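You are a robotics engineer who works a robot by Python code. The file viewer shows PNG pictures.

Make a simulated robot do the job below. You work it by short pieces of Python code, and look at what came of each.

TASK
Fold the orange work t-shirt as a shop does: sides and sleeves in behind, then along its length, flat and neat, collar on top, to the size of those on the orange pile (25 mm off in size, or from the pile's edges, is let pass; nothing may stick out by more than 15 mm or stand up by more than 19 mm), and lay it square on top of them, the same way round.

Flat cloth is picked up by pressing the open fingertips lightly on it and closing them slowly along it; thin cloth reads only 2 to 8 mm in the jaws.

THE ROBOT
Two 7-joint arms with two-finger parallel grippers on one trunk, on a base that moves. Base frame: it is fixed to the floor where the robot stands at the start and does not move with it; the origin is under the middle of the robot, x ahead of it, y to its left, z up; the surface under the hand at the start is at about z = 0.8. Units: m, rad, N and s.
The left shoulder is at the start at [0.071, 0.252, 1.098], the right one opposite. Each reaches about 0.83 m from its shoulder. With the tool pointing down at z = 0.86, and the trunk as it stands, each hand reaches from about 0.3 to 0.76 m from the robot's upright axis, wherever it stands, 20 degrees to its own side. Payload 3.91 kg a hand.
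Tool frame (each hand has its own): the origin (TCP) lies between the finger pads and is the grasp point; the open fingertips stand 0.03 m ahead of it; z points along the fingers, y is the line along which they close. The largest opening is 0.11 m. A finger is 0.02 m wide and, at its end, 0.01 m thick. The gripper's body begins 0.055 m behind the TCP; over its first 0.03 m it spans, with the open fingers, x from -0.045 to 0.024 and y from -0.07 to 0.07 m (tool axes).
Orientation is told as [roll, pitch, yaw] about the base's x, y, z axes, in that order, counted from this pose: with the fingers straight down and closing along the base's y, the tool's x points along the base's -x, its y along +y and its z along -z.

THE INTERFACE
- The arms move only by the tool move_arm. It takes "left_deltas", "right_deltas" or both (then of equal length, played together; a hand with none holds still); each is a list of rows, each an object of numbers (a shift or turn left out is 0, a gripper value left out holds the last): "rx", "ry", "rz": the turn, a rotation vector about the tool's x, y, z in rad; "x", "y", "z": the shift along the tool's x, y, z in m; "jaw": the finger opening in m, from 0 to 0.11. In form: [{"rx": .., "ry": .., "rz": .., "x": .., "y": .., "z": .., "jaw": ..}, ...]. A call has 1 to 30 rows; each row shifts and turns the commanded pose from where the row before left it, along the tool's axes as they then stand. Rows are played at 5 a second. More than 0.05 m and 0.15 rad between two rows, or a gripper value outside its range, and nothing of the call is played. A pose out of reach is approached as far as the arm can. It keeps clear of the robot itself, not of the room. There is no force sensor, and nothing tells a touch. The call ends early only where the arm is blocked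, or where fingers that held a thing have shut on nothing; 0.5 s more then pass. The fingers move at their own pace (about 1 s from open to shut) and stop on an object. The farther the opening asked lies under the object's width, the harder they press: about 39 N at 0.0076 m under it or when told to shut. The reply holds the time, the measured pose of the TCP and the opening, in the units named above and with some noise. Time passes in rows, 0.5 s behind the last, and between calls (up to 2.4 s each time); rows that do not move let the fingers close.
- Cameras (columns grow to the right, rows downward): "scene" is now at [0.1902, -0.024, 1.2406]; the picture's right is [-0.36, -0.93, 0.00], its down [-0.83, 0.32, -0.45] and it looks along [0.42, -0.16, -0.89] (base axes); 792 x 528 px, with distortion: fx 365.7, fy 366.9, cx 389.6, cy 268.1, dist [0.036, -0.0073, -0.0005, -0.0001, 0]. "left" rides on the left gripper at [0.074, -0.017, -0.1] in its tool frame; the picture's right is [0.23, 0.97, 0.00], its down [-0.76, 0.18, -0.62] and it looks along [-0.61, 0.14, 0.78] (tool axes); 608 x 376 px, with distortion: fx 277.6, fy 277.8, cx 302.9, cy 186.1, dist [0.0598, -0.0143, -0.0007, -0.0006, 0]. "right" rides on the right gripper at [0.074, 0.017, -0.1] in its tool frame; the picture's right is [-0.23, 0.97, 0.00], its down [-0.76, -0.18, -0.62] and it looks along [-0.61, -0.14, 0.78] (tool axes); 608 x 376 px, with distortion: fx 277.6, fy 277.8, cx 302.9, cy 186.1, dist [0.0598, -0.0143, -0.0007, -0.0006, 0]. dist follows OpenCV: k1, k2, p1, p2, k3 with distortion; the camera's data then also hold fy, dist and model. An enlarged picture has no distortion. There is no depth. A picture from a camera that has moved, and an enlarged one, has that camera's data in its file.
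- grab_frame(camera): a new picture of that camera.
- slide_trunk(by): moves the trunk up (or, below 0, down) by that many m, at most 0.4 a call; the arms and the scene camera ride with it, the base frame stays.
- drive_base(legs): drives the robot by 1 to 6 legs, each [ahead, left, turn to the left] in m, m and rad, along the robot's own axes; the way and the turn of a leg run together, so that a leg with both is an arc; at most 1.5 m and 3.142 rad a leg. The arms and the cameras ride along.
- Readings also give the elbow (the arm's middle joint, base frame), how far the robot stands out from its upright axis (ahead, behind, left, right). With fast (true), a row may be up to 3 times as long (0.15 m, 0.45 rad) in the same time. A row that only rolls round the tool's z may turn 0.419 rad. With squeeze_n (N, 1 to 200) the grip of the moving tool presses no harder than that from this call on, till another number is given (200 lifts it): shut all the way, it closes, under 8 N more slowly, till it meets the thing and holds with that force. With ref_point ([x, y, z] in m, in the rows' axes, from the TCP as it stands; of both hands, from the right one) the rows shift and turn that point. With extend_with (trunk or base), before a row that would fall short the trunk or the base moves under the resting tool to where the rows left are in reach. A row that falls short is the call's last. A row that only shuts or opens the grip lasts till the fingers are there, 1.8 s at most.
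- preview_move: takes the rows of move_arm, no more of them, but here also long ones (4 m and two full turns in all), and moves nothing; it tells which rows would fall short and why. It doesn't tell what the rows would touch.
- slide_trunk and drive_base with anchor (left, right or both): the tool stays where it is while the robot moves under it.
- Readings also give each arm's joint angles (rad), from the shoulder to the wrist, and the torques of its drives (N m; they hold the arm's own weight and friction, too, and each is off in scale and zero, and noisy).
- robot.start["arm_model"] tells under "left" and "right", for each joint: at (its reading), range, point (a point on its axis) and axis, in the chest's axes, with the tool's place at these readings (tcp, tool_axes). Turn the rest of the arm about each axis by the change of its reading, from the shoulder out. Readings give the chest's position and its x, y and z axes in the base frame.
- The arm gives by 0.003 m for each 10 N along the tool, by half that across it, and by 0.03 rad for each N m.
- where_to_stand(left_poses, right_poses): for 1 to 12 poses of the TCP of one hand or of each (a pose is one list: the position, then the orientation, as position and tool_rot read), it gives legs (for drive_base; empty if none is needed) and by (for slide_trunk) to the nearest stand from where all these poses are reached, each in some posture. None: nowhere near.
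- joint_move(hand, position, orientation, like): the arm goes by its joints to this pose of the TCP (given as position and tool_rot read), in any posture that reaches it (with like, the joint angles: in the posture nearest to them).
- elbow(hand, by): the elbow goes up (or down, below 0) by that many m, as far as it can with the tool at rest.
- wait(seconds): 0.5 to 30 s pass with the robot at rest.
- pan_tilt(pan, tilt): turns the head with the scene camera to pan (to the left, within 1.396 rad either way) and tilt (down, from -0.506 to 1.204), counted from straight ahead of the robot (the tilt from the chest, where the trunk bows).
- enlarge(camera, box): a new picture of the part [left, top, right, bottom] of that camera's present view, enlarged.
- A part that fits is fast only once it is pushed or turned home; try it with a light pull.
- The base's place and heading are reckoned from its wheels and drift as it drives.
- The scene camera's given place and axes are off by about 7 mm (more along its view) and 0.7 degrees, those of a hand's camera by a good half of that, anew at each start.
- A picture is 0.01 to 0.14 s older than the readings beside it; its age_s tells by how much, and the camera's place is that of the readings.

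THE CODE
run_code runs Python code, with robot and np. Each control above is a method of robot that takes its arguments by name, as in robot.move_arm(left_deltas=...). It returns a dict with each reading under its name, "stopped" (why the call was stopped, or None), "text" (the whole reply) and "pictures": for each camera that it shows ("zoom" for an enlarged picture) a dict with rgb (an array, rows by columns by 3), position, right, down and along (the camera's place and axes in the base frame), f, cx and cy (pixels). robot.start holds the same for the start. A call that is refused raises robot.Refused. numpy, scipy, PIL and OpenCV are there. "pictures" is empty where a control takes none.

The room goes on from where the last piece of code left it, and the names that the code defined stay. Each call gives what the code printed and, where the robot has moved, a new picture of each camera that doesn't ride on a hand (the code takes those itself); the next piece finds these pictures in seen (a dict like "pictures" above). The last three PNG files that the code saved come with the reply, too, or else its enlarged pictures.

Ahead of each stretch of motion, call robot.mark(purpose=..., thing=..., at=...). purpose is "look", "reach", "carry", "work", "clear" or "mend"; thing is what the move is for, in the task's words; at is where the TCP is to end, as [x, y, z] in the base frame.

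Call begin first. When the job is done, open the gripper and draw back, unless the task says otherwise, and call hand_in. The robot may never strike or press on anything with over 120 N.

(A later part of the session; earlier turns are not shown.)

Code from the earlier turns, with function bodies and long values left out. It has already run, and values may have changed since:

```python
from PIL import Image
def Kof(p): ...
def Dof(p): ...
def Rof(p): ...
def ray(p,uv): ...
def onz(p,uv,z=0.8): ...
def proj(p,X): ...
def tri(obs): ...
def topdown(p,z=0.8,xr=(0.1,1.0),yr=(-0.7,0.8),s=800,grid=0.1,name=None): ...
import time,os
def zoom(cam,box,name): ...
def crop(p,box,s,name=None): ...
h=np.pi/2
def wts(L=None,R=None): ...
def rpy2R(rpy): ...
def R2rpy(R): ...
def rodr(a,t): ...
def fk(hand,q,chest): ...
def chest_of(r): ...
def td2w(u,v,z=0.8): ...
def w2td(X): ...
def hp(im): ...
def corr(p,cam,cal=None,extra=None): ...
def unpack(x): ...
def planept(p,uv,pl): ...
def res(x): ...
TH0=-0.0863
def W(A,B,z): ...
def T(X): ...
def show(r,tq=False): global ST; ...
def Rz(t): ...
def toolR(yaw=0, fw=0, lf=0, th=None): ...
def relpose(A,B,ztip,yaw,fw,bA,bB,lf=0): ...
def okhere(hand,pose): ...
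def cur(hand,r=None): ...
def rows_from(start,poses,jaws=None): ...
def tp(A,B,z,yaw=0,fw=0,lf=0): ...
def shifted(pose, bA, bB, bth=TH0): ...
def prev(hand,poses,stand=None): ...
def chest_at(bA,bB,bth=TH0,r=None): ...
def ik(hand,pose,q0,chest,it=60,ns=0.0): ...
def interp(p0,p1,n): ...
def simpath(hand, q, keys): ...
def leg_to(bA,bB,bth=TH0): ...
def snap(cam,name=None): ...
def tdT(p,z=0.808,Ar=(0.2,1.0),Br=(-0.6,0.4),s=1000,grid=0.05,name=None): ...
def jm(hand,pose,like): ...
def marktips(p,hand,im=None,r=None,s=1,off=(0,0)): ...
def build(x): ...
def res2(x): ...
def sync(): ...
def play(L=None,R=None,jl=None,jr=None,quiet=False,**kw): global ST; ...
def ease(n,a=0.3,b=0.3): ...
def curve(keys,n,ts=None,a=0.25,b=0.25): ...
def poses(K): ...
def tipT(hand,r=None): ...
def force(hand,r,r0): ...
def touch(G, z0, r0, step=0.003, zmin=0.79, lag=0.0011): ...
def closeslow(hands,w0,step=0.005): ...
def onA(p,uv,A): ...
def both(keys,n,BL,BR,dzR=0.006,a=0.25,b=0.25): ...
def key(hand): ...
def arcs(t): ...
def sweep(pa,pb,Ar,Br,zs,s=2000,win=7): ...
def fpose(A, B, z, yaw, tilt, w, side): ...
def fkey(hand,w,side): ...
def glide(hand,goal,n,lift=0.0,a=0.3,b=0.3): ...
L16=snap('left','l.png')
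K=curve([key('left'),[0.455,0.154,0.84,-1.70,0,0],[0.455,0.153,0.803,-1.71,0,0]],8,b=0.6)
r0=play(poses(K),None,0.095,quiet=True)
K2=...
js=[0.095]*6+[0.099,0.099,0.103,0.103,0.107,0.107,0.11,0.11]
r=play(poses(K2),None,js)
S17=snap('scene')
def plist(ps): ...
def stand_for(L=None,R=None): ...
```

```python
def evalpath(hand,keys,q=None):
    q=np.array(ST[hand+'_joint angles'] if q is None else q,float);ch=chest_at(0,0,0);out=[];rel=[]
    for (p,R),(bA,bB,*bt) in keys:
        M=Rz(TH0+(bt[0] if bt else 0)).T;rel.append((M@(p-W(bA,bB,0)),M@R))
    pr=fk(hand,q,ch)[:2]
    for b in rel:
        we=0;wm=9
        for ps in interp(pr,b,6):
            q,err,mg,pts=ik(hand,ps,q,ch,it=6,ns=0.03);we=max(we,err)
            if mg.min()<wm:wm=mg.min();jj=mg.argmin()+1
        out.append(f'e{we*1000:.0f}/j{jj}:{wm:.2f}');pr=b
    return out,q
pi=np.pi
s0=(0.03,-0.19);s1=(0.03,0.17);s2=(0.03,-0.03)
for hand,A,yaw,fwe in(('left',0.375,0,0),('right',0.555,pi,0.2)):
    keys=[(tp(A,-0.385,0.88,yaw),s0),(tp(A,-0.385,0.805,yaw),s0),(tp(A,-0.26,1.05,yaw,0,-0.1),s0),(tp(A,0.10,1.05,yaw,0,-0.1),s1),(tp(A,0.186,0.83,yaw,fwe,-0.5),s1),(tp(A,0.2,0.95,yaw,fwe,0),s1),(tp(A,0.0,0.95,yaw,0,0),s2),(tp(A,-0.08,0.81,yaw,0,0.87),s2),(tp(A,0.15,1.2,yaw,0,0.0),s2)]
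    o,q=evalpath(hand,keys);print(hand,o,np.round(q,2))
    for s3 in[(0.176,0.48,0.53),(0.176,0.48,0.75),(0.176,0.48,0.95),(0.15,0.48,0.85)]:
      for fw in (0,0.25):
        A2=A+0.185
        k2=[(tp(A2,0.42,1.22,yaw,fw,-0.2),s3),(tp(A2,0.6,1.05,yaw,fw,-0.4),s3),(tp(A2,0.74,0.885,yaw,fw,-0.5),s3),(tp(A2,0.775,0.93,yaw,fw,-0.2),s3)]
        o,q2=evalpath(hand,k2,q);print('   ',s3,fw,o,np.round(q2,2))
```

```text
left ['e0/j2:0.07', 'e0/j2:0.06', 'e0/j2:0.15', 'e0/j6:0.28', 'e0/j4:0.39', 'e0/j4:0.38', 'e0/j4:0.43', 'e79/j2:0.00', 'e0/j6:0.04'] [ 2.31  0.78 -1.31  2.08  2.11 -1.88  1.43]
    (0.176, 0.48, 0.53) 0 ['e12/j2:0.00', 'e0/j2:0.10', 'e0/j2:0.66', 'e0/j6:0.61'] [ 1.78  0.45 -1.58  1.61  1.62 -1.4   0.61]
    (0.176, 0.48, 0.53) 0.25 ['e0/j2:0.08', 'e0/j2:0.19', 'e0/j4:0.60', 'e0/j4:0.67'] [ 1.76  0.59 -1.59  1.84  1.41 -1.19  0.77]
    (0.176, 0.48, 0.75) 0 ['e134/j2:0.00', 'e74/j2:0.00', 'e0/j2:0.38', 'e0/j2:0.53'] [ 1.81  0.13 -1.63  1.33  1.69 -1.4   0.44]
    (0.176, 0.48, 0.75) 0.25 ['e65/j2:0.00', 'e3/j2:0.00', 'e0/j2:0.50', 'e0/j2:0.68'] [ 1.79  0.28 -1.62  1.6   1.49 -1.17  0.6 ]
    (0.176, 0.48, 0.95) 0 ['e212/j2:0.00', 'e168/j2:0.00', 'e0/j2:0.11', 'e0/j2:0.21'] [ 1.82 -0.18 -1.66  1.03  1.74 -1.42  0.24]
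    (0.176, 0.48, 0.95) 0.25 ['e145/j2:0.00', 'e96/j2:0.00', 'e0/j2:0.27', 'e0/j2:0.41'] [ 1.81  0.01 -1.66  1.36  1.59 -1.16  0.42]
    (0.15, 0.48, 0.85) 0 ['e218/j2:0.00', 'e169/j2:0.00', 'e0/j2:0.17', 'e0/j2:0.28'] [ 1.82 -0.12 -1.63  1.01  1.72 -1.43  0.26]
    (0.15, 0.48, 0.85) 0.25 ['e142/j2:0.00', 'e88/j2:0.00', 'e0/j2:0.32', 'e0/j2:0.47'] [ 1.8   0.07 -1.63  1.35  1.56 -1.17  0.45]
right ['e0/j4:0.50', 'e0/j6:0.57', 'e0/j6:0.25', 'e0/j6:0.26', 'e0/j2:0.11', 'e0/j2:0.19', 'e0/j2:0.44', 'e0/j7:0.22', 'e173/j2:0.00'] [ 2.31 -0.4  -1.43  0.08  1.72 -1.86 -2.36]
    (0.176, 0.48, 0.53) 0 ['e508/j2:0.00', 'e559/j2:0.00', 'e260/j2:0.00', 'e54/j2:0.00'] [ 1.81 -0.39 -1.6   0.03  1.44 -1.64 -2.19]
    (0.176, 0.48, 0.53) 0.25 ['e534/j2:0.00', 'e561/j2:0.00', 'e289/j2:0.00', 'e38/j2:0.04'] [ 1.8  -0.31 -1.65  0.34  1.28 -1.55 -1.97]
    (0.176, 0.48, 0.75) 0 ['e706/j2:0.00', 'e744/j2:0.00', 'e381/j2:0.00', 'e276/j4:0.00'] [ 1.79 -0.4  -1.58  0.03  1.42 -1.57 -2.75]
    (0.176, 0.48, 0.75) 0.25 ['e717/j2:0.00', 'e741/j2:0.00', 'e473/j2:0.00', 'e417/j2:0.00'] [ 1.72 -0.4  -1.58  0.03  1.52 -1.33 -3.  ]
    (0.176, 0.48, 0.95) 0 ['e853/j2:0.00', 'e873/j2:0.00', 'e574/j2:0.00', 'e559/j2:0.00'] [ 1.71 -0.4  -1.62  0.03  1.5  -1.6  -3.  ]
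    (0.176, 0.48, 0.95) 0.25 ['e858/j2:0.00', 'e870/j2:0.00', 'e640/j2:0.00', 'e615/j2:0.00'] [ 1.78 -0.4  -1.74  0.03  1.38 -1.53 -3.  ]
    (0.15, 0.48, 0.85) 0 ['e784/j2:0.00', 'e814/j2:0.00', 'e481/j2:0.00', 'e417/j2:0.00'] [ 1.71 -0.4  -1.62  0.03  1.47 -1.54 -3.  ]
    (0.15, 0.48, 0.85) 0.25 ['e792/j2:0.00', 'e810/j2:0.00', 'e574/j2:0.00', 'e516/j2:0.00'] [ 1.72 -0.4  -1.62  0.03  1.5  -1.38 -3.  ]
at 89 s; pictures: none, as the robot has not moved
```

```python
def feas(hand,pose,stand,low=False):
    ch=chest_at(stand[0],stand[1],TH0+stand[2],r=(robot.start if low else None));best=(9,0,None)
    for q0 in([1.6,0.6,-1.45,1.4,1.4,-1.4,0],[1.6,0.0,-1.6,1.0,1.6,-1.3,1.0],[1.6,0.3,-1.6,1.0,1.4,-1.3,-1.5]):
        q,err,mg,pts=ik(hand,pose,q0,ch,it=25,ns=0.03)
        if err<best[0]-1e-4:best=(err,min(mg.min(),q[3]-0.3),q)
        if err<1e-3:break
    return best
def score(hands,ks,stand,low=False):
    out=[]
    for hand,A,yaw,fws in hands:
        for B,z,lf in ks:
            b=max((feas(hand,tp(A,B,z,yaw,fw,lf),stand,low)+(fw,) for fw in fws),key=lambda b:(b[1] if b[0]<2e-3 else -b[0]))
            out.append((round(b[1],2) if b[0]<2e-3 else -round(b[0],3),b[3]))
    return out
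ks=[(0.43,1.22,-0.1),(0.6,1.04,-0.3),(0.74,0.885,-0.45)]
t0=time.time()
for nm,hands in(('Lfar',[('left',0.745,0,(0,0.3)),('right',0.555,0,(0,))]),('Rfar',[('left',0.555,0,(0,0.25)),('right',0.745,pi,(0,0.3))])):
    for hd in((0,0.25,0.45) if nm=='Lfar' else (0.55,0.75,0.95)):
        print(nm,hd,score(hands,ks,(0.18,0.49,hd)))
print(time.time()-t0)
```

```text
Lfar 0 [(np.float64(0.29), 0.3), (np.float64(0.62), 0.3), (np.float64(0.89), 0.3), (np.float64(0.07), 0), (np.float64(0.09), 0), (np.float64(-0.269), 0)]
Lfar 0.25 [(np.float64(-0.047), 0.3), (np.float64(0.64), 0.3), (np.float64(0.92), 0.3), (np.float64(0.05), 0), (np.float64(0.1), 0), (np.float64(-0.103), 0)]
Lfar 0.45 [(np.float64(-0.22), 0), (np.float64(0.34), 0.3), (np.float64(0.58), 0.3), (np.float64(0.02), 0), (np.float64(0.1), 0), (np.float64(0.06), 0)]
Rfar 0.55 [(np.float64(0.01), 0.25), (np.float64(0.57), 0.25), (np.float64(0.72), 0.25), (np.float64(0.01), 0.3), (np.float64(0.18), 0.3), (np.float64(-0.036), 0)]
Rfar 0.75 [(np.float64(-0.077), 0.25), (np.float64(0.37), 0.25), (np.float64(0.69), 0.25), (np.float64(-0.025), 0.3), (np.float64(0.11), 0.3), (np.float64(0.27), 0.3)]
Rfar 0.95 [(np.float64(-0.144), 0.25), (np.float64(0.16), 0.25), (np.float64(0.42), 0.25), (np.float64(-0.119), 0.3), (np.float64(0.04), 0.3), (np.float64(0.24), 0.3)]
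0.5937290191650391
at 89 s; pictures: none, as the robot has not moved
```

```python
def feas2(hand,pose,stand,low=False):
    ch=chest_at(stand[0],stand[1],TH0+stand[2],r=(robot.start if low else None));best=None
    for j3 in(-0.6,-1.0,-1.4,-1.8):
      for j7 in(-1.5,0,1.5):
        q,err,mg,pts=ik(hand,pose,[1.6,0.3,j3,1.2,1.4,-1.3,j7],ch,it=40)
        s=min(mg.min(),q[3]-0.3) if err<1e-3 else -err
        if best is None or s>best[0]:best=(s,q)
    return f'{best[0]:.2f} {np.round(best[1],1)}'
for low in(False,True):
  for nm,hands,hds in(('Lfar',[('left',0.745,0,0.3),('right',0.555,0,0)],(0.35,0.5,0.65)),('Rfar',[('left',0.555,0,0.0),('right',0.745,pi,0.2)],(0.6,0.75,0.9))):
    for hd in hds:
        print(low,nm,hd,[feas2(hn,tp(A,0.74,0.885,yaw,fw,-0.55),(0.18,0.49,hd),low) for hn,A,yaw,fw in hands])
print('op3 Lfar')
for st_,B,z,lf in[((0.03,-0.3,0),-0.385,0.805,0),((0.03,-0.33,0),-0.385,0.805,0),((0.03,0.05,0),0.186,0.83,-0.5),((0.03,0.12,0),0.186,0.83,-0.5),((0.03,-0.2,0),-0.08,0.81,0.87)]:
    print(st_,B,[feas2(hn,tp(A,B,z,yaw,fw,lf),st_) for hn,A,yaw,fw in[('left',0.555,0,0),('right',0.375,0,0)]])
print('op3 Rfar')
for st_,B,z,lf in[((0.03,-0.19,0),-0.385,0.805,0),((0.03,0.17,0),0.186,0.83,-0.5),((0.03,0.22,0),0.186,0.83,-0.5),((0.03,-0.12,0),-0.08,0.81,0.87)]:
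    print(st_,B,[feas2(hn,tp(A,B,z,yaw,fw,lf),st_) for hn,A,yaw,fw in[('left',0.375,0,0),('right',0.555,pi,0)]])
print(stand_for([tp(0.555,-0.385,0.83)],[tp(0.375,-0.385,0.83)]),stand_for([tp(0.375,-0.385,0.83)],[tp(0.555,-0.385,0.83,pi)]))
```

```text
False Lfar 0.35 ['0.80 [ 1.6  0.4 -1.5  1.1  1.8 -1.   0.3]', '-0.08 [ 1.6 -0.4 -1.6  0.6  1.3 -2.   1.5]']
False Lfar 0.5 ['0.51 [ 1.6  0.1 -1.5  0.8  1.8 -1.   0.1]', '0.04 [ 1.7 -0.4 -1.7  0.7  1.5 -1.9  1.6]']
False Lfar 0.65 ['-0.00 [ 1.6 -0.4 -0.7  0.1  1.2 -1.2 -0.3]', '0.14 [ 1.7 -0.1 -1.8  1.   1.6 -1.9  1.8]']
False Rfar 0.6 ['0.78 [ 1.6  0.4 -1.5  1.5  1.8 -1.2  0.4]', '-0.02 [ 1.7 -0.3 -2.   0.1  1.4 -1.7 -2.1]']
False Rfar 0.75 ['0.56 [ 1.6  0.2 -1.5  1.3  1.8 -1.3  0.3]', '0.25 [ 1.8  0.  -1.9  0.7  1.5 -1.8 -1.8]']
False Rfar 0.9 ['0.33 [ 1.6 -0.1 -1.5  1.   1.8 -1.4  0.1]', '0.24 [ 1.8  0.3 -1.9  1.   1.5 -1.8 -1.6]']
True Lfar 0.35 ['0.91 [ 1.9  0.5 -1.4  1.4  1.7 -1.1  0.5]', '-0.06 [ 2.1 -0.4 -1.7  0.8  1.7 -2.   1.6]']
True Lfar 0.5 ['0.64 [ 1.9  0.2 -1.4  1.2  1.8 -1.1  0.4]', '0.00 [ 2.1 -0.2 -1.7  1.   1.8 -2.   1.8]']
True Lfar 0.65 ['0.36 [ 2.  -0.  -1.4  0.9  1.8 -1.2  0.3]', '0.00 [ 2.1 -0.  -1.6  1.3  1.8 -2.   2. ]']
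True Rfar 0.6 ['0.67 [ 1.9  0.4 -1.4  1.7  1.9 -1.3  0.6]', '0.08 [ 2.1 -0.1 -1.8  0.7  1.5 -1.9 -1.8]']
True Rfar 0.75 ['0.60 [ 1.9  0.2 -1.4  1.5  1.9 -1.4  0.5]', '0.05 [ 2.2  0.2 -1.8  1.1  1.5 -2.  -1.6]']
True Rfar 0.9 ['0.39 [ 1.9 -0.  -1.4  1.3  1.9 -1.5  0.4]', '0.03 [ 2.2  0.5 -1.8  1.3  1.6 -2.  -1.5]']
op3 Lfar
(0.03, -0.3, 0) -0.385 ['0.21 [ 1.6 -0.2 -1.6  0.8  1.3 -1.4  1. ]', '0.49 [ 1.4  0.5 -1.6  2.   1.1 -1.5  1.5]']
(0.03, -0.33, 0) -0.385 ['0.32 [ 1.6 -0.1 -1.6  0.9  1.3 -1.4  1.1]', '0.55 [ 1.5  0.4 -1.7  2.   1.1 -1.4  1.6]']
(0.03, 0.05, 0) 0.186 ['1.02 [ 1.5  0.7 -1.5  1.5  1.7 -1.   0.7]', '-0.08 [ 1.2 -0.4 -1.4  0.9  0.7 -2.   1.3]']
(0.03, 0.12, 0) 0.186 ['0.94 [ 1.5  0.5 -1.6  1.4  1.6 -1.   0.8]', '0.10 [ 1.6 -0.3 -1.8  1.3  1.3 -1.8  1.6]']
(0.03, -0.2, 0) -0.08 ['0.19 [ 1.6 -0.2 -2.1  0.7  1.3 -1.8  1. ]', '0.71 [ 0.9  0.3 -1.2  1.8  1.  -0.9  1.1]']
op3 Rfar
(0.03, -0.19, 0) -0.385 ['0.06 [ 1.4 -0.3 -1.6  1.2  1.1 -1.5  1.5]', '0.77 [ 1.7  0.6 -1.8  1.4  1.4 -1.2 -2.2]']
(0.03, 0.17, 0) 0.186 ['0.43 [ 1.1  0.6 -1.3  2.1  1.  -1.2  1.3]', '-0.02 [ 1.5 -0.4 -1.6  0.4  1.  -1.7 -2.2]']
(0.03, 0.22, 0) 0.186 ['0.50 [ 1.1  0.5 -1.3  2.   1.  -1.2  1.4]', '0.23 [ 1.6 -0.2 -1.7  0.8  1.1 -1.8 -2.1]']
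(0.03, -0.12, 0) -0.08 ['0.04 [ 1.6 -0.2 -2.1  1.3  1.5 -2.   1.7]', '0.36 [ 1.1  0.3 -1.1  1.2  1.5 -1.  -2.6]']
([0.103, -0.262], -0.26, 0.0, 2) ([0.103, -0.262], 0.0, 0.0, 1)
at 89 s; pictures: scene
```

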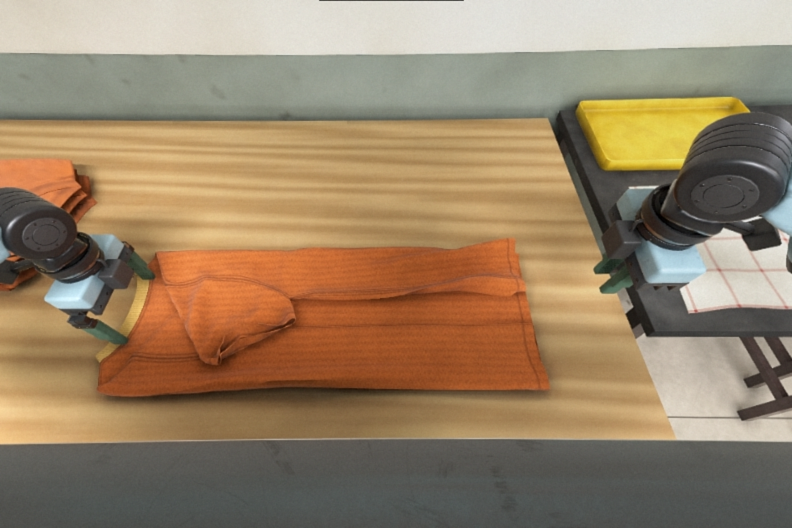

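```python
for bA in(0.03,0.07):
  for hd in(0,0.15):
    for bB in(-0.22,-0.27):
        print('pick',bA,bB,hd,[feas2(hn,tp(A,-0.385,0.805,yaw),(bA,bB,hd)) for hn,A,yaw in[('left',0.375,0),('right',0.555,pi)]])
    for bB in(0.10,0.14):
        print('  end',bA,bB,hd,[feas2(hn,tp(A,0.186,0.83,yaw,fw,-0.5),(bA,bB,hd)) for hn,A,yaw,fw in[('left',0.375,0,0),('right',0.555,pi,0.1)]])
```

```text
pick 0.03 -0.22 0 ['0.16 [ 1.4 -0.2 -1.6  1.3  1.1 -1.5  1.6]', '0.77 [ 1.7  0.5 -1.8  1.4  1.4 -1.2 -2.2]']
pick 0.03 -0.27 0 ['0.32 [ 1.4 -0.1 -1.6  1.5  1.1 -1.6  1.6]', '0.76 [ 1.7  0.4 -1.8  1.4  1.4 -1.2 -2.1]']
  end 0.03 0.1 0 ['0.36 [ 1.1  0.8 -1.3  2.2  1.1 -1.1  1.2]', '-0.22 [ 1.5 -0.4 -1.6  0.   0.9 -1.5 -2.4]']
  end 0.03 0.14 0 ['0.39 [ 1.1  0.7 -1.3  2.1  1.1 -1.2  1.3]', '-0.06 [ 1.5 -0.4 -1.6  0.4  0.9 -1.7 -2.2]']
pick 0.03 -0.22 0.15 ['0.00 [ 1.3 -0.4 -1.6  1.2  1.  -1.6  1.4]', '0.75 [ 1.7  0.7 -1.8  1.6  1.4 -1.2 -2.1]']
pick 0.03 -0.27 0.15 ['0.17 [ 1.3 -0.2 -1.5  1.4  1.  -1.6  1.4]', '0.76 [ 1.7  0.6 -1.8  1.6  1.4 -1.2 -2. ]']
  end 0.03 0.1 0.15 ['0.49 [ 1.2  0.6 -1.3  2.   1.2 -1.2  1.1]', '0.02 [ 1.5 -0.4 -1.6  0.5  1.  -1.7 -2.1]']
  end 0.03 0.14 0.15 ['0.52 [ 1.2  0.5 -1.3  2.   1.1 -1.2  1.2]', '0.23 [ 1.6 -0.2 -1.7  0.8  1.1 -1.8 -2. ]']
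pick 0.07 -0.22 0 ['0.17 [ 1.3 -0.2 -1.5  1.4  0.9 -1.6  1.6]', '0.74 [ 1.7  0.6 -1.8  1.6  1.4 -1.2 -2. ]']
pick 0.07 -0.27 0 ['0.32 [ 1.4 -0.1 -1.6  1.6  1.  -1.6  1.7]', '0.75 [ 1.7  0.4 -1.8  1.6  1.4 -1.2 -2. ]']
  end 0.07 0.1 0 ['0.24 [ 1.   0.9 -1.3  2.3  1.  -1.1  1.3]', '-0.09 [ 1.5 -0.4 -1.6  0.5  0.9 -1.8 -2.1]']
  end 0.07 0.14 0 ['0.27 [ 1.1  0.7 -1.3  2.2  1.  -1.2  1.4]', '0.06 [ 1.5 -0.3 -1.6  0.8  1.  -1.8 -2. ]']
pick 0.07 -0.22 0.15 ['0.03 [ 1.2 -0.4 -1.5  1.3  0.9 -1.7  1.5]', '0.71 [ 1.7  0.8 -1.9  1.8  1.3 -1.2 -1.9]']
pick 0.07 -0.27 0.15 ['0.19 [ 1.3 -0.2 -1.6  1.5  0.9 -1.7  1.5]', '0.73 [ 1.7  0.6 -1.8  1.7  1.3 -1.2 -1.9]']
  end 0.07 0.1 0.15 ['0.35 [ 1.1  0.7 -1.3  2.2  1.1 -1.2  1.2]', '0.14 [ 1.5 -0.3 -1.6  0.8  1.  -1.8 -1.9]']
  end 0.07 0.14 0.15 ['0.39 [ 1.1  0.6 -1.3  2.1  1.  -1.2  1.3]', '0.28 [ 1.7 -0.1 -1.8  1.1  1.3 -1.7 -1.8]']
at 89 s; pictures: none, as the robot has not moved
```

```python
robot.mark(purpose="reach",thing="orange work t-shirt, hem",at=list(tp(0.375,-0.385,0.805)[0]))
K=curve([key('left'),[0.478,0.243,0.835,-h,0,0],[0.44,0.16,0.90,-1.35,0,0],[0.41,0.07,0.91,-1.1,0,0]],9,a=0.4)
r=play(poses(K),None,0.11)
S18=snap('scene');L18=snap('left','l.png');Zs=zoom('scene',[90,220,360,420],'b.png')
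```

```text
t 91.6 stopped None base [0.012, -0.189, -0.083] chest [0.035, -0.1925, 1.2115] [0.943, -0.0828, -0.3222]
  left ABz [0.4096 0.07   0.9398] rot [0.002, 0.0, -1.189] w 0.1098 q [1.576, 1.047, -1.45, 2.192, 1.346, -1.534, 0.038] 
  right ABz [ 0.4567 -0.4899  0.9493] rot [-0.099, 0.002, 1.485] w 0.0195 q [1.592, 1.105, -1.417, 2.077, 1.309, -1.477, -0.6]
at 92 s; pictures: scene, l.png, b.png
```

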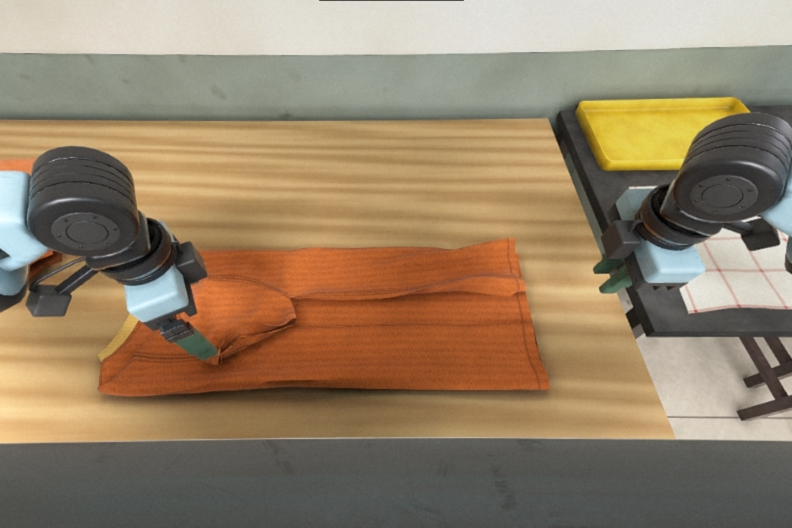

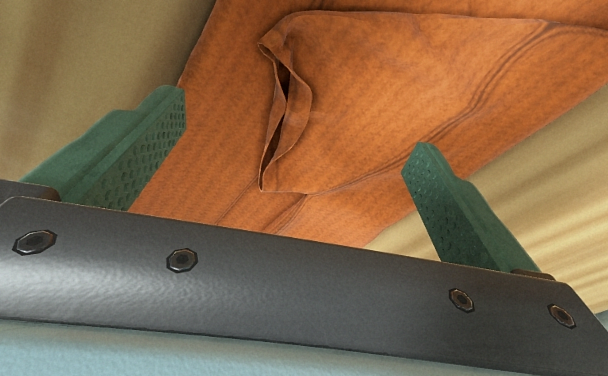

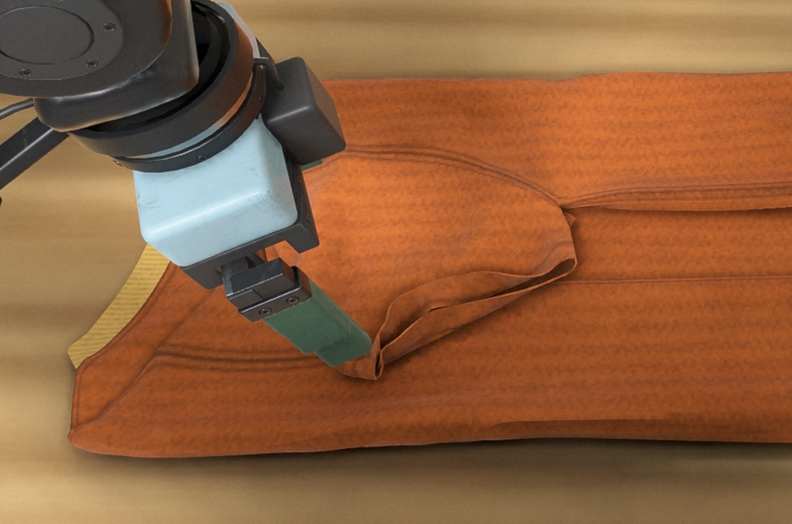

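```python
Zl=zoom('left',[220,0,380,220],'a.png')
cs,cl=corr(Zs,'scene'),corr(L18,'left')
for n,a,b in [('tip',(377,378),(259,44)),('cuff low',(576,264),(261,191)),('armpit',(562,207),(308,194))]:
    X,e=tri([(cs,a),(cl,b)]);print(n,np.round(T(X),3),e)
# lip curves: intersect scene rays with the curve seen from the hand
def curve_tri(pa,pts,pb,poly):
    poly=np.array(poly,float);dense=np.vstack([np.linspace(poly[i],poly[i+1],20) for i in range(len(poly)-1)])
    for uv in pts:
        zs=np.arange(0.8,0.86,0.0005);X=np.array([onz(pa,uv,z) for z in zs]);q=proj(pb,X)
        d=np.linalg.norm(q[:,None]-dense[None],axis=2).min(1);i=d.argmin();print(uv,np.round(T(X[i]),3),round(d[i],1))
print('upper lip');curve_tri(cs,[(385,312),(420,285),(470,271),(525,275)],cl,[(284,43),(293,55),(293,66),(303,80),(311,92),(311,108),(305,130),(290,148),(278,158),(275,175)])
print('lower lip');curve_tri(cs,[(400,342),(430,310),(470,302),(520,288)],cl,[(263,45),(275,60),(280,80),(287,100),(283,115),(272,138),(263,162),(260,180)])
```

```text
tip [0.371 0.069 0.826] [array([ 2.5, -4.2]), array([-2.1, -4. ])]
cuff low [ 0.442 -0.035  0.827] [array([ 0.6, -5.7]), array([-2.4, -2.7])]
armpit [ 0.487 -0.017  0.816] [array([-0. , -3.4]), array([-1.5, -1.6])]
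upper lip
(385, 312) [0.405 0.071 0.833] 0.2
(420, 285) [0.427 0.059 0.824] 0.0
(470, 271) [0.441 0.035 0.812] 0.3
(525, 275) [0.444 0.004 0.8  ] 3.0
lower lip
(400, 342) [0.391 0.063 0.823] 0.3
(430, 310) [0.411 0.049 0.824] 0.4
(470, 302) [0.419 0.029 0.816] 0.1
(520, 288) [ 0.427 -0.001  0.818] 0.3
at 92 s; pictures: a.png
```

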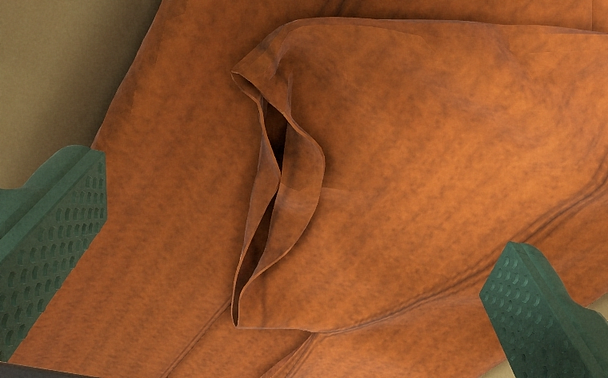

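```python
r=robot.drive_base(legs=[leg_to(0.07,-0.25,TH0+0.12)]);show(r);sync()
n=14
kl=key('left');kr=key('right');print(np.round(kl,3),np.round(kr,3))
KL=curve([kl,[0.378,-0.33,0.89,-0.12,0,0],[0.375,-0.378,0.845,0,0,0]],n,b=0.4)
KR=curve([kr,[0.556,-0.41,0.885,pi-0.2,0,0],[0.555,-0.378,0.85,pi,0,0]],n,b=0.4)
print(prev('left',poses(KL)+[tp(0.375,-0.38,0.8)]),prev('right',poses(KR)+[tp(0.555,-0.38,0.8,pi)]))
```

```text
t 93.2 stopped None base [0.0469, -0.2563, 0.02] chest [0.0717, -0.2567, 1.2115] [0.9462, 0.0247, -0.3226]
  left ABz [0.42   0.0484 0.9397] rot [0.002, -0.002, -1.077] w 0.1098 q [1.576, 1.049, -1.45, 2.192, 1.347, -1.532, 0.035] 
  right ABz [ 0.5301 -0.5036  0.9489] rot [-0.099, -0.004, 1.597] w 0.0195 q [1.59, 1.11, -1.415, 2.079, 1.311, -1.47, -0.604] 
[ 0.42   0.048  0.91  -0.991  0.003 -0.001] [ 0.533 -0.503  0.919  1.684  0.098  0.015]
every row is in reach every row is in reach
at 93 s; pictures: scene
```

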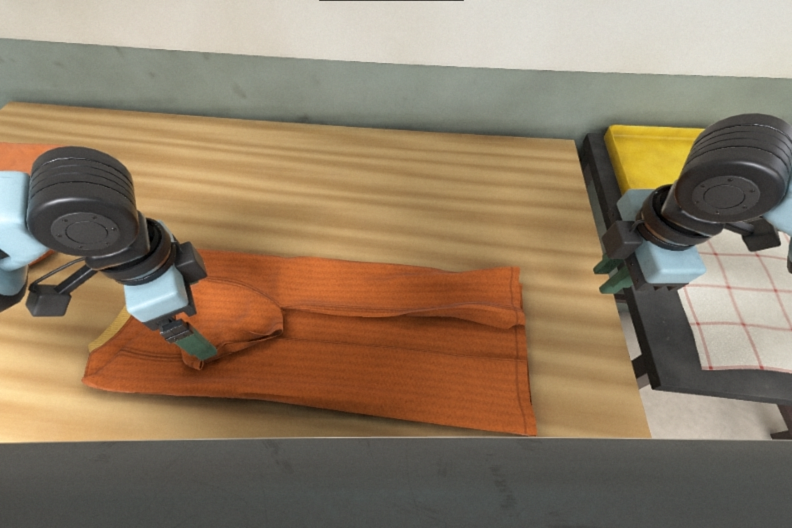

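```python
S19=snap('scene')
tdT(corr(S19,'scene'),z=0.81,Ar=(0.26,0.7),Br=(-0.5,0.3),s=1200,name='b.png')
r0=play(poses(KL),poses(KR),0.062,0.062)
L20=snap('left');R20=snap('right')
Image.fromarray(np.hstack([L20['rgb'],R20['rgb']])).save('l.png')
a=tdT(corr(L20,'left'),z=0.808,Ar=(0.30,0.48),Br=(-0.46,-0.30),s=3400,grid=0.02);b=tdT(corr(R20,'right'),z=0.815,Ar=(0.46,0.64),Br=(-0.46,-0.30),s=3400,grid=0.02)
Image.fromarray(np.hstack([a[:605],b[:605]])).save('a.png')
```

```text
Traceback (most recent call last):
  File "code49", line 4, in <module>
    r0=play(poses(KL),poses(KR),0.062,0.062)
  File "code19", line 14, in play
    r=robot.move_arm(**args);ST=r
Refused: row 4 steps farther than a row can; nothing moved
at 93 s; pictures: scene, b.png
```

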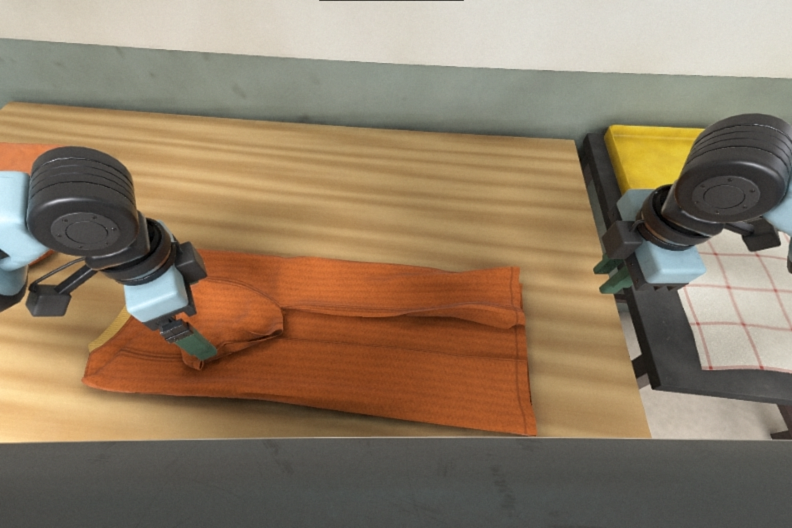

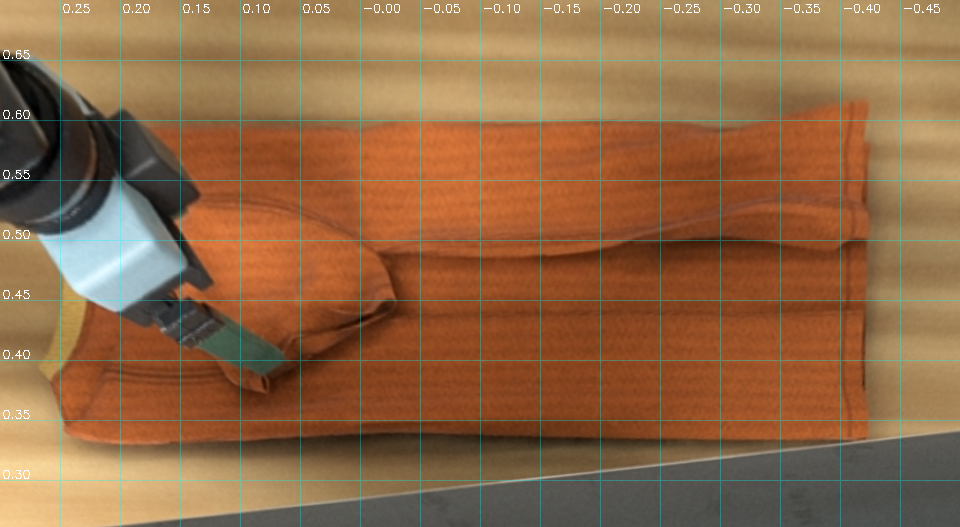

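```python
n=17
KL=curve([kl,[0.378,-0.33,0.89,-0.12,0,0],[0.375,-0.378,0.845,0,0,0]],n,a=0.2,b=0.3)
KR=curve([kr,[0.556,-0.41,0.885,pi-0.2,0,0],[0.555,-0.378,0.85,pi,0,0]],n,a=0.2,b=0.3)
r0=play(poses(KL),poses(KR),0.062,0.062)
L20=snap('left');R20=snap('right')
Image.fromarray(np.hstack([L20['rgb'],R20['rgb']])).save('l.png')
a=tdT(corr(L20,'left'),z=0.808,Ar=(0.30,0.48),Br=(-0.46,-0.30),s=3400,grid=0.02);b=tdT(corr(R20,'right'),z=0.815,Ar=(0.46,0.64),Br=(-0.46,-0.30),s=3400,grid=0.02)
Image.fromarray(np.hstack([a[:605],b[:605]])).save('a.png')
```

```text
t 97.1 stopped None base [0.047, -0.2565, 0.02] chest [0.0716, -0.2563, 1.2113] [0.9461, 0.0247, -0.3229]
  left ABz [ 0.3747 -0.3773  0.8745] rot [0.002, 0.0, -0.089] w 0.0622 q [1.391, -0.229, -1.578, 1.552, 1.073, -1.665, 1.642] 
  right ABz [ 0.5541 -0.3768  0.8802] rot [-0.002, 0.002, 3.06] w 0.0615 q [1.578, 0.681, -1.553, 1.775, 1.286, -1.442, -1.922]
at 97 s; pictures: scene, l.png, a.png
```

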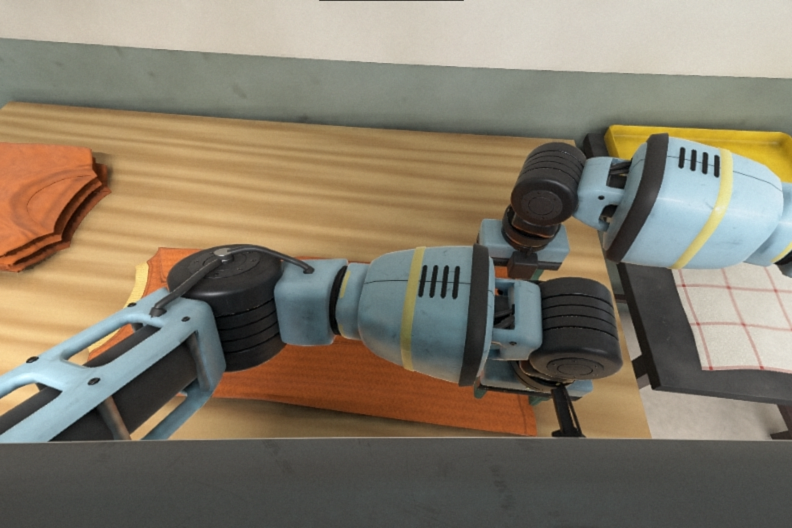

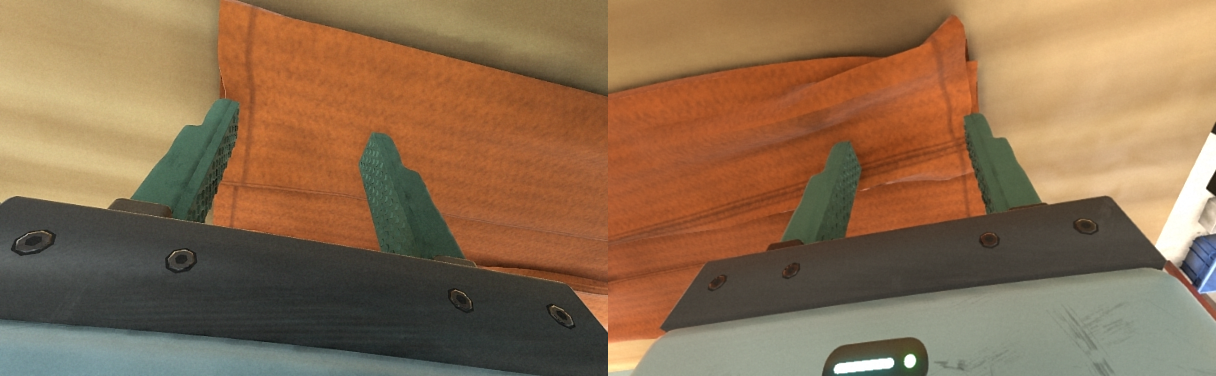

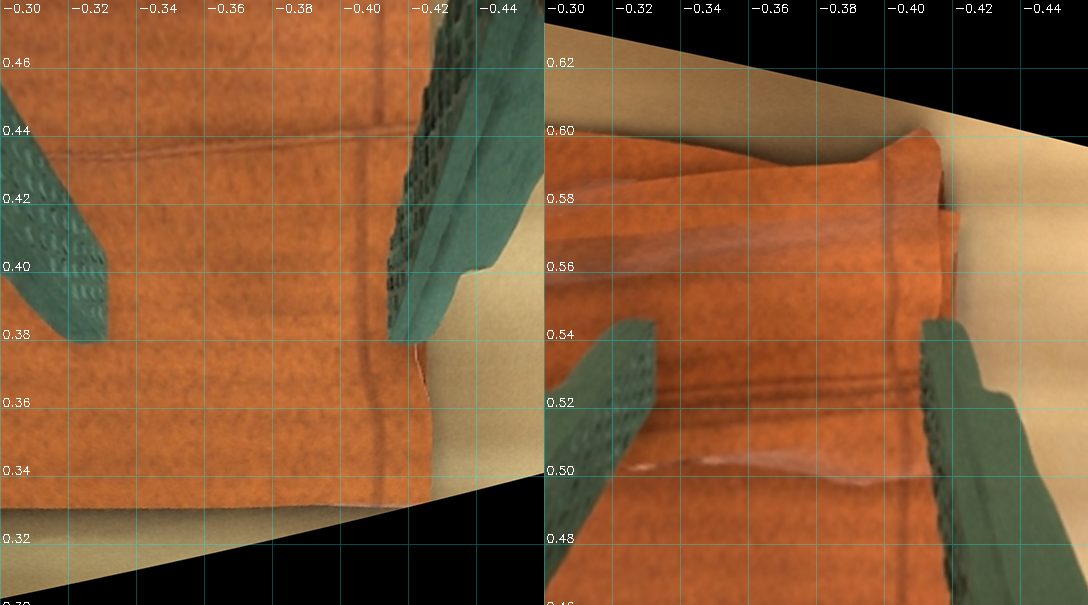

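```python
GL=[0.375,-0.382];GR=[0.555,-0.376]
n=4
r0=play(poses(curve([key('left'),[*GL,0.825,0],[*GL,0.807,0]],n,a=0,b=0.6)),poses(curve([[0.555,-0.378,0.85,pi],[*GR,0.83,pi],[*GR,0.813,pi]],n,a=0,b=0.6)))
zt=touch({'left':GL+[0],'right':GR+[pi]},{'left':0.807,'right':0.813},r0,step=0.0035,lag=0.0015)
L21=snap('left');R21=snap('right')
Image.fromarray(np.hstack([L21['rgb'],R21['rgb']])).save('l.png')
```

```text
t 98.3 stopped None base [0.047, -0.2565, 0.02] chest [0.0714, -0.2561, 1.2111] [0.9462, 0.0246, -0.3227]
  left ABz [ 0.3742 -0.3817  0.8379] rot [-0.001, 0.002, -0.089] w 0.0622 q [1.337, -0.237, -1.627, 1.478, 1.021, -1.597, 1.607] 
  right ABz [ 0.5544 -0.375   0.8434] rot [0.0, 0.004, 3.058] w 0.0615 q [1.52, 0.654, -1.576, 1.716, 1.232, -1.382, -1.937] 
left 0.8035 at [ 0.3742 -0.3822  0.8065] lag 0.0021 F [0.7 1.2 5.1]
right 0.8095 at [ 0.5548 -0.3756  0.8105] lag 0.0006 F [ 0.4 -0.2  1.6]
right 0.806 at [ 0.5544 -0.3753  0.809 ] lag 0.0026 F [ 1.2 -0.5  5.5]
at 99 s; pictures: scene, l.png
```

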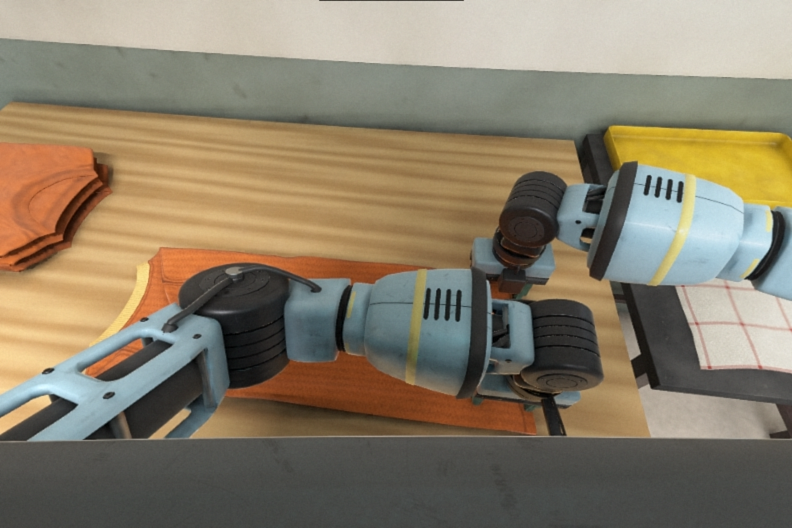

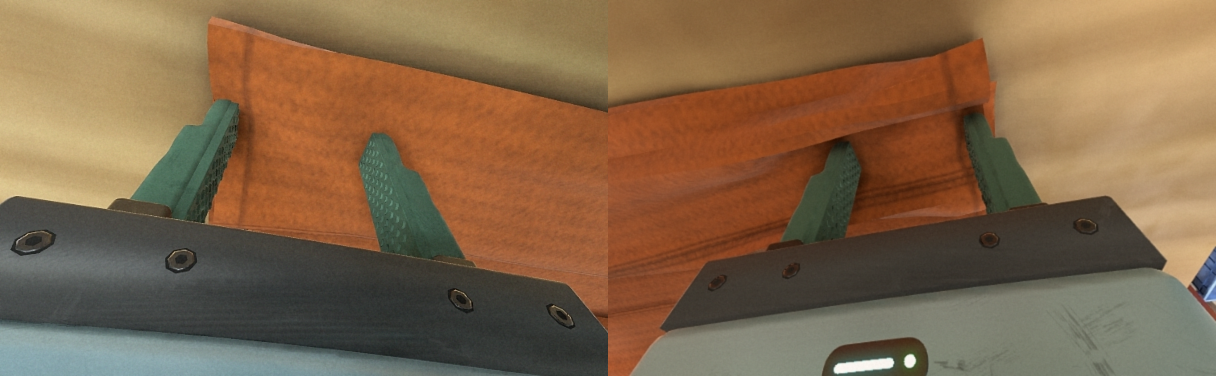

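```python
zl,zr=0.8035,0.806
js=list(np.arange(0.058,0.0175,-0.004))+[0.0,0.0,0.0]
sh=[(0.062-j)/2 for j in js[:-3]]+[0.0245,0.026,0.026]
r=play([tp(GL[0],GL[1]+s,zl,0) for s in sh],[tp(GR[0],GR[1]+s,zr,pi) for s in sh],js,js)
a=zoom('left',[150,0,450,200],'a.png');b=zoom('right',[150,0,450,200],'b.png')
```

```text
t 102.5 stopped None base [0.047, -0.2565, 0.02] chest [0.0703, -0.2563, 1.2123] [0.9473, 0.0246, -0.3195]
  left ABz [ 0.3746 -0.3569  0.8365] rot [-0.005, -0.005, -0.089] w 0.0067 q [1.333, -0.157, -1.627, 1.569, 1.011, -1.6, 1.618] 
  right ABz [ 0.5542 -0.3498  0.8391] rot [0.0, 0.005, 3.056] w 0.006 q [1.522, 0.583, -1.593, 1.674, 1.225, -1.377, -1.902]
at 102 s; pictures: scene, a.png, b.png
```

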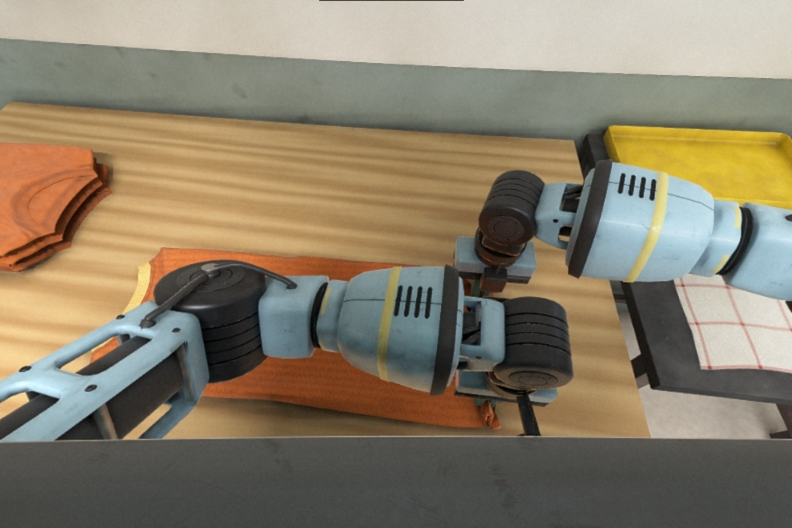

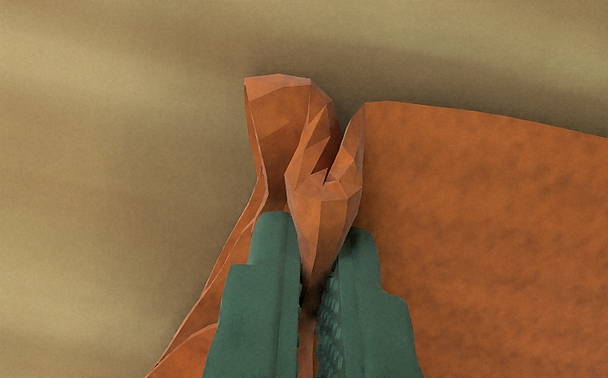

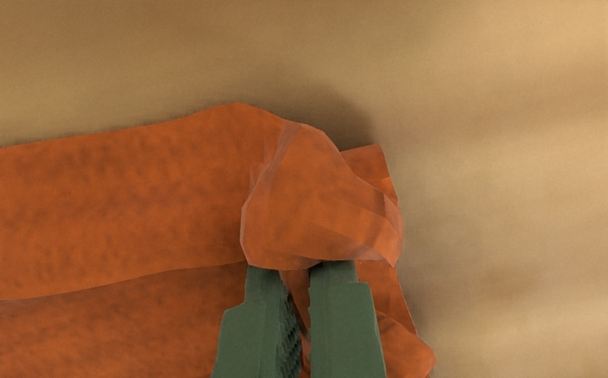

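```python
robot.mark(purpose="work",thing="orange work t-shirt: fold it along its length",at=list(tp(0.375,0.175,0.83,0,0,-0.5)[0]))
n=9
KL=curve([[0.375,-0.356,zl,0,0,0],[0.374,-0.336,0.885,0,0,-0.03],[0.3735,-0.275,0.975,0,0,-0.1]],n,a=0.4)
KR=curve([[0.555,-0.350,zr,pi,0,0],[0.556,-0.330,0.888,pi,0,-0.03],[0.5565,-0.270,0.978,pi,0,-0.1]],n,a=0.4)
print(prev('left',poses(KL)),prev('right',poses(KR)))
r=play(poses(KL),poses(KR))
L22=snap('left','l.png');R22=snap('right','r.png')
```

```text
every row is in reach every row is in reach
t 104.7 stopped None base [0.047, -0.2565, 0.02] chest [0.0716, -0.2562, 1.2107] [0.9458, 0.0246, -0.3239]
  left ABz [ 0.3732 -0.2715  1.0049] rot [-0.101, -0.002, -0.089] w 0.0067 q [1.649, 0.11, -1.4, 2.042, 1.386, -1.709, 1.773] 
  right ABz [ 0.5549 -0.2665  1.0081] rot [0.096, 0.003, 3.055] w 0.0057 q [1.815, 0.344, -1.48, 1.63, 1.473, -1.73, -1.751]
at 105 s; pictures: scene, l.png, r.png
```

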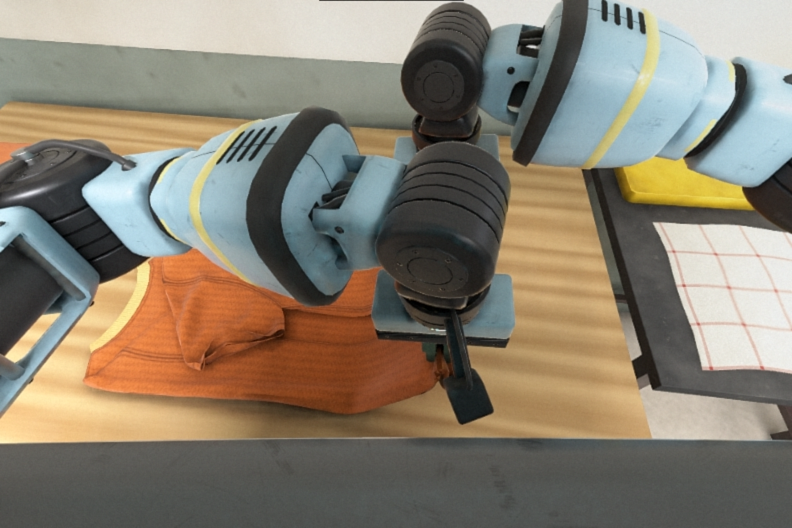

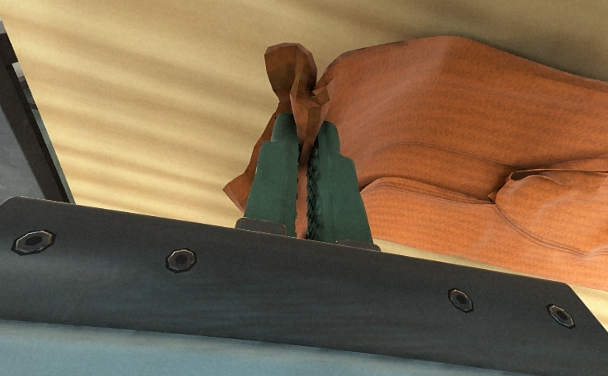

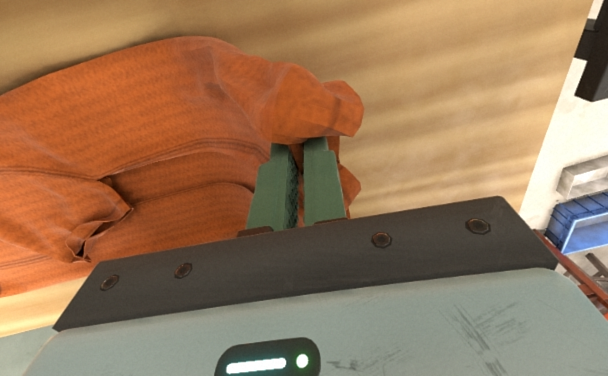

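```python
bx,by,bh=ST['robot x, y, heading'];b0=T([bx,by,0])
r=robot.drive_base(legs=[leg_to(b0[0],b0[1]+0.355,bh)]);show(r);sync()
S23=snap('scene');L23=snap('left','l.png');R23=snap('right','r.png')
tdT(corr(S23,'scene'),z=0.812,Ar=(0.26,0.7),Br=(-0.25,0.4),s=1400,name='a.png')
```

```text
t 109.2 stopped None base [0.0738, 0.0999, 0.026] chest [0.1003, 0.0973, 1.2109] [0.9458, 0.0232, -0.324]
  left ABz [0.3712 0.0828 1.0048] rot [-0.1, 0.0, -0.091] w 0.0067 q [1.649, 0.11, -1.4, 2.042, 1.386, -1.71, 1.772] 
  right ABz [0.5534 0.0872 1.0078] rot [0.1, 0.003, 3.051] w 0.0057 q [1.815, 0.34, -1.482, 1.625, 1.471, -1.733, -1.751]
at 110 s; pictures: scene, l.png, r.png, a.png
```

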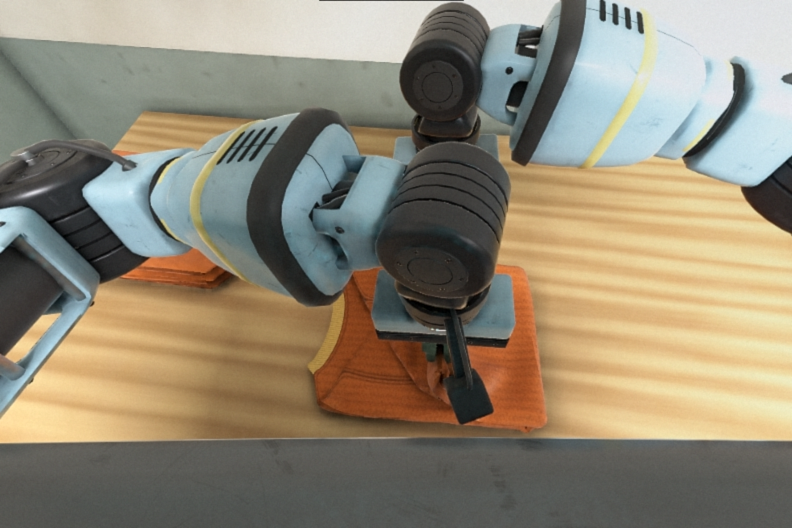

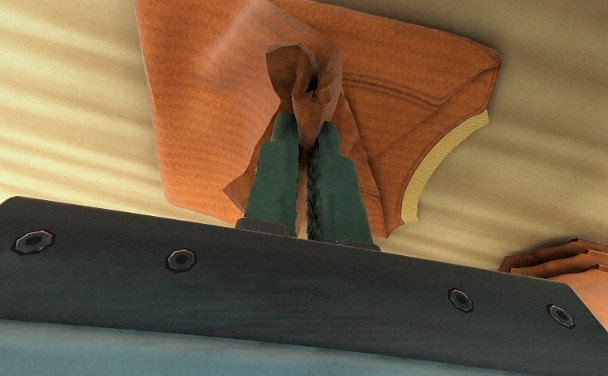

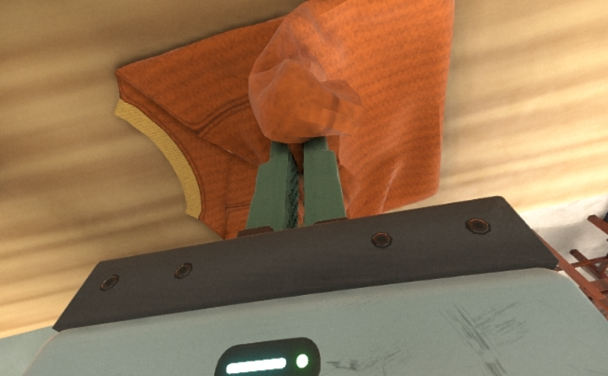

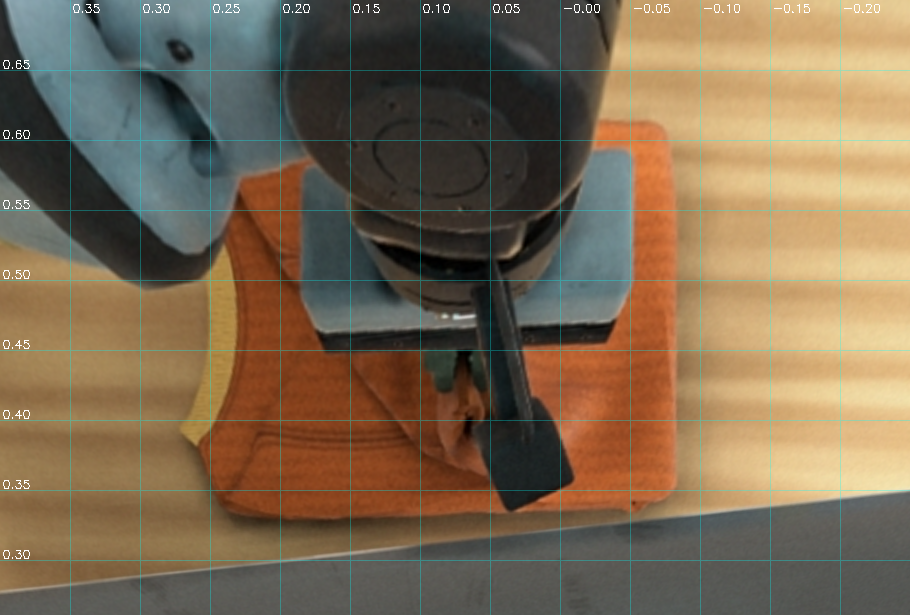

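```python
n=10
kl=key('left');kr=key('right');kr[3]=kr[3]%(2*pi)
KL=curve([kl,[0.372,0.128,0.91,0,0,-0.3],[0.372,0.158,0.862,0,0,-0.45],[0.372,0.170,0.829,0,0,-0.52]],n,b=0.4)
KR=curve([kr,[0.553,0.131,0.913,pi,0.04,-0.3],[0.552,0.160,0.865,pi,0.08,-0.45],[0.551,0.172,0.832,pi,0.1,-0.52]],n,b=0.4)
print(prev('left',poses(KL)),prev('right',poses(KR)))
r=play(poses(KL),poses(KR))
S24=snap('scene');L24=snap('left','l.png');R24=snap('right','r.png')
tdT(corr(S24,'scene'),z=0.818,Ar=(0.26,0.7),Br=(-0.25,0.4),s=1400,name='a.png')
```

```text
every row is in reach right hand would fall short: row 10 (row 10: the arm would meet the other arm; short by 0.007 m and 0.017 rad; the last pose is in reach with the trunk moved by -0.05 m; with extend_with the robot looks for a place from which the rows are in reach)
t 112.1 stopped None base [0.0738, 0.1002, 0.026] chest [0.1001, 0.0977, 1.2105] [0.9456, 0.0231, -0.3246]
  left ABz [0.3716 0.1854 0.8549] rot [-0.518, 0.0, -0.087] w 0.0065 q [1.23, 0.7, -1.473, 2.173, 1.093, -1.072, 1.3] 
  right ABz [0.5479 0.1875 0.8578] rot [0.522, 0.087, 3.105] w 0.0057 q [1.623, -0.265, -1.798, 0.881, 1.222, -1.761, -1.852]
at 112 s; pictures: scene, l.png, r.png, a.png
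```

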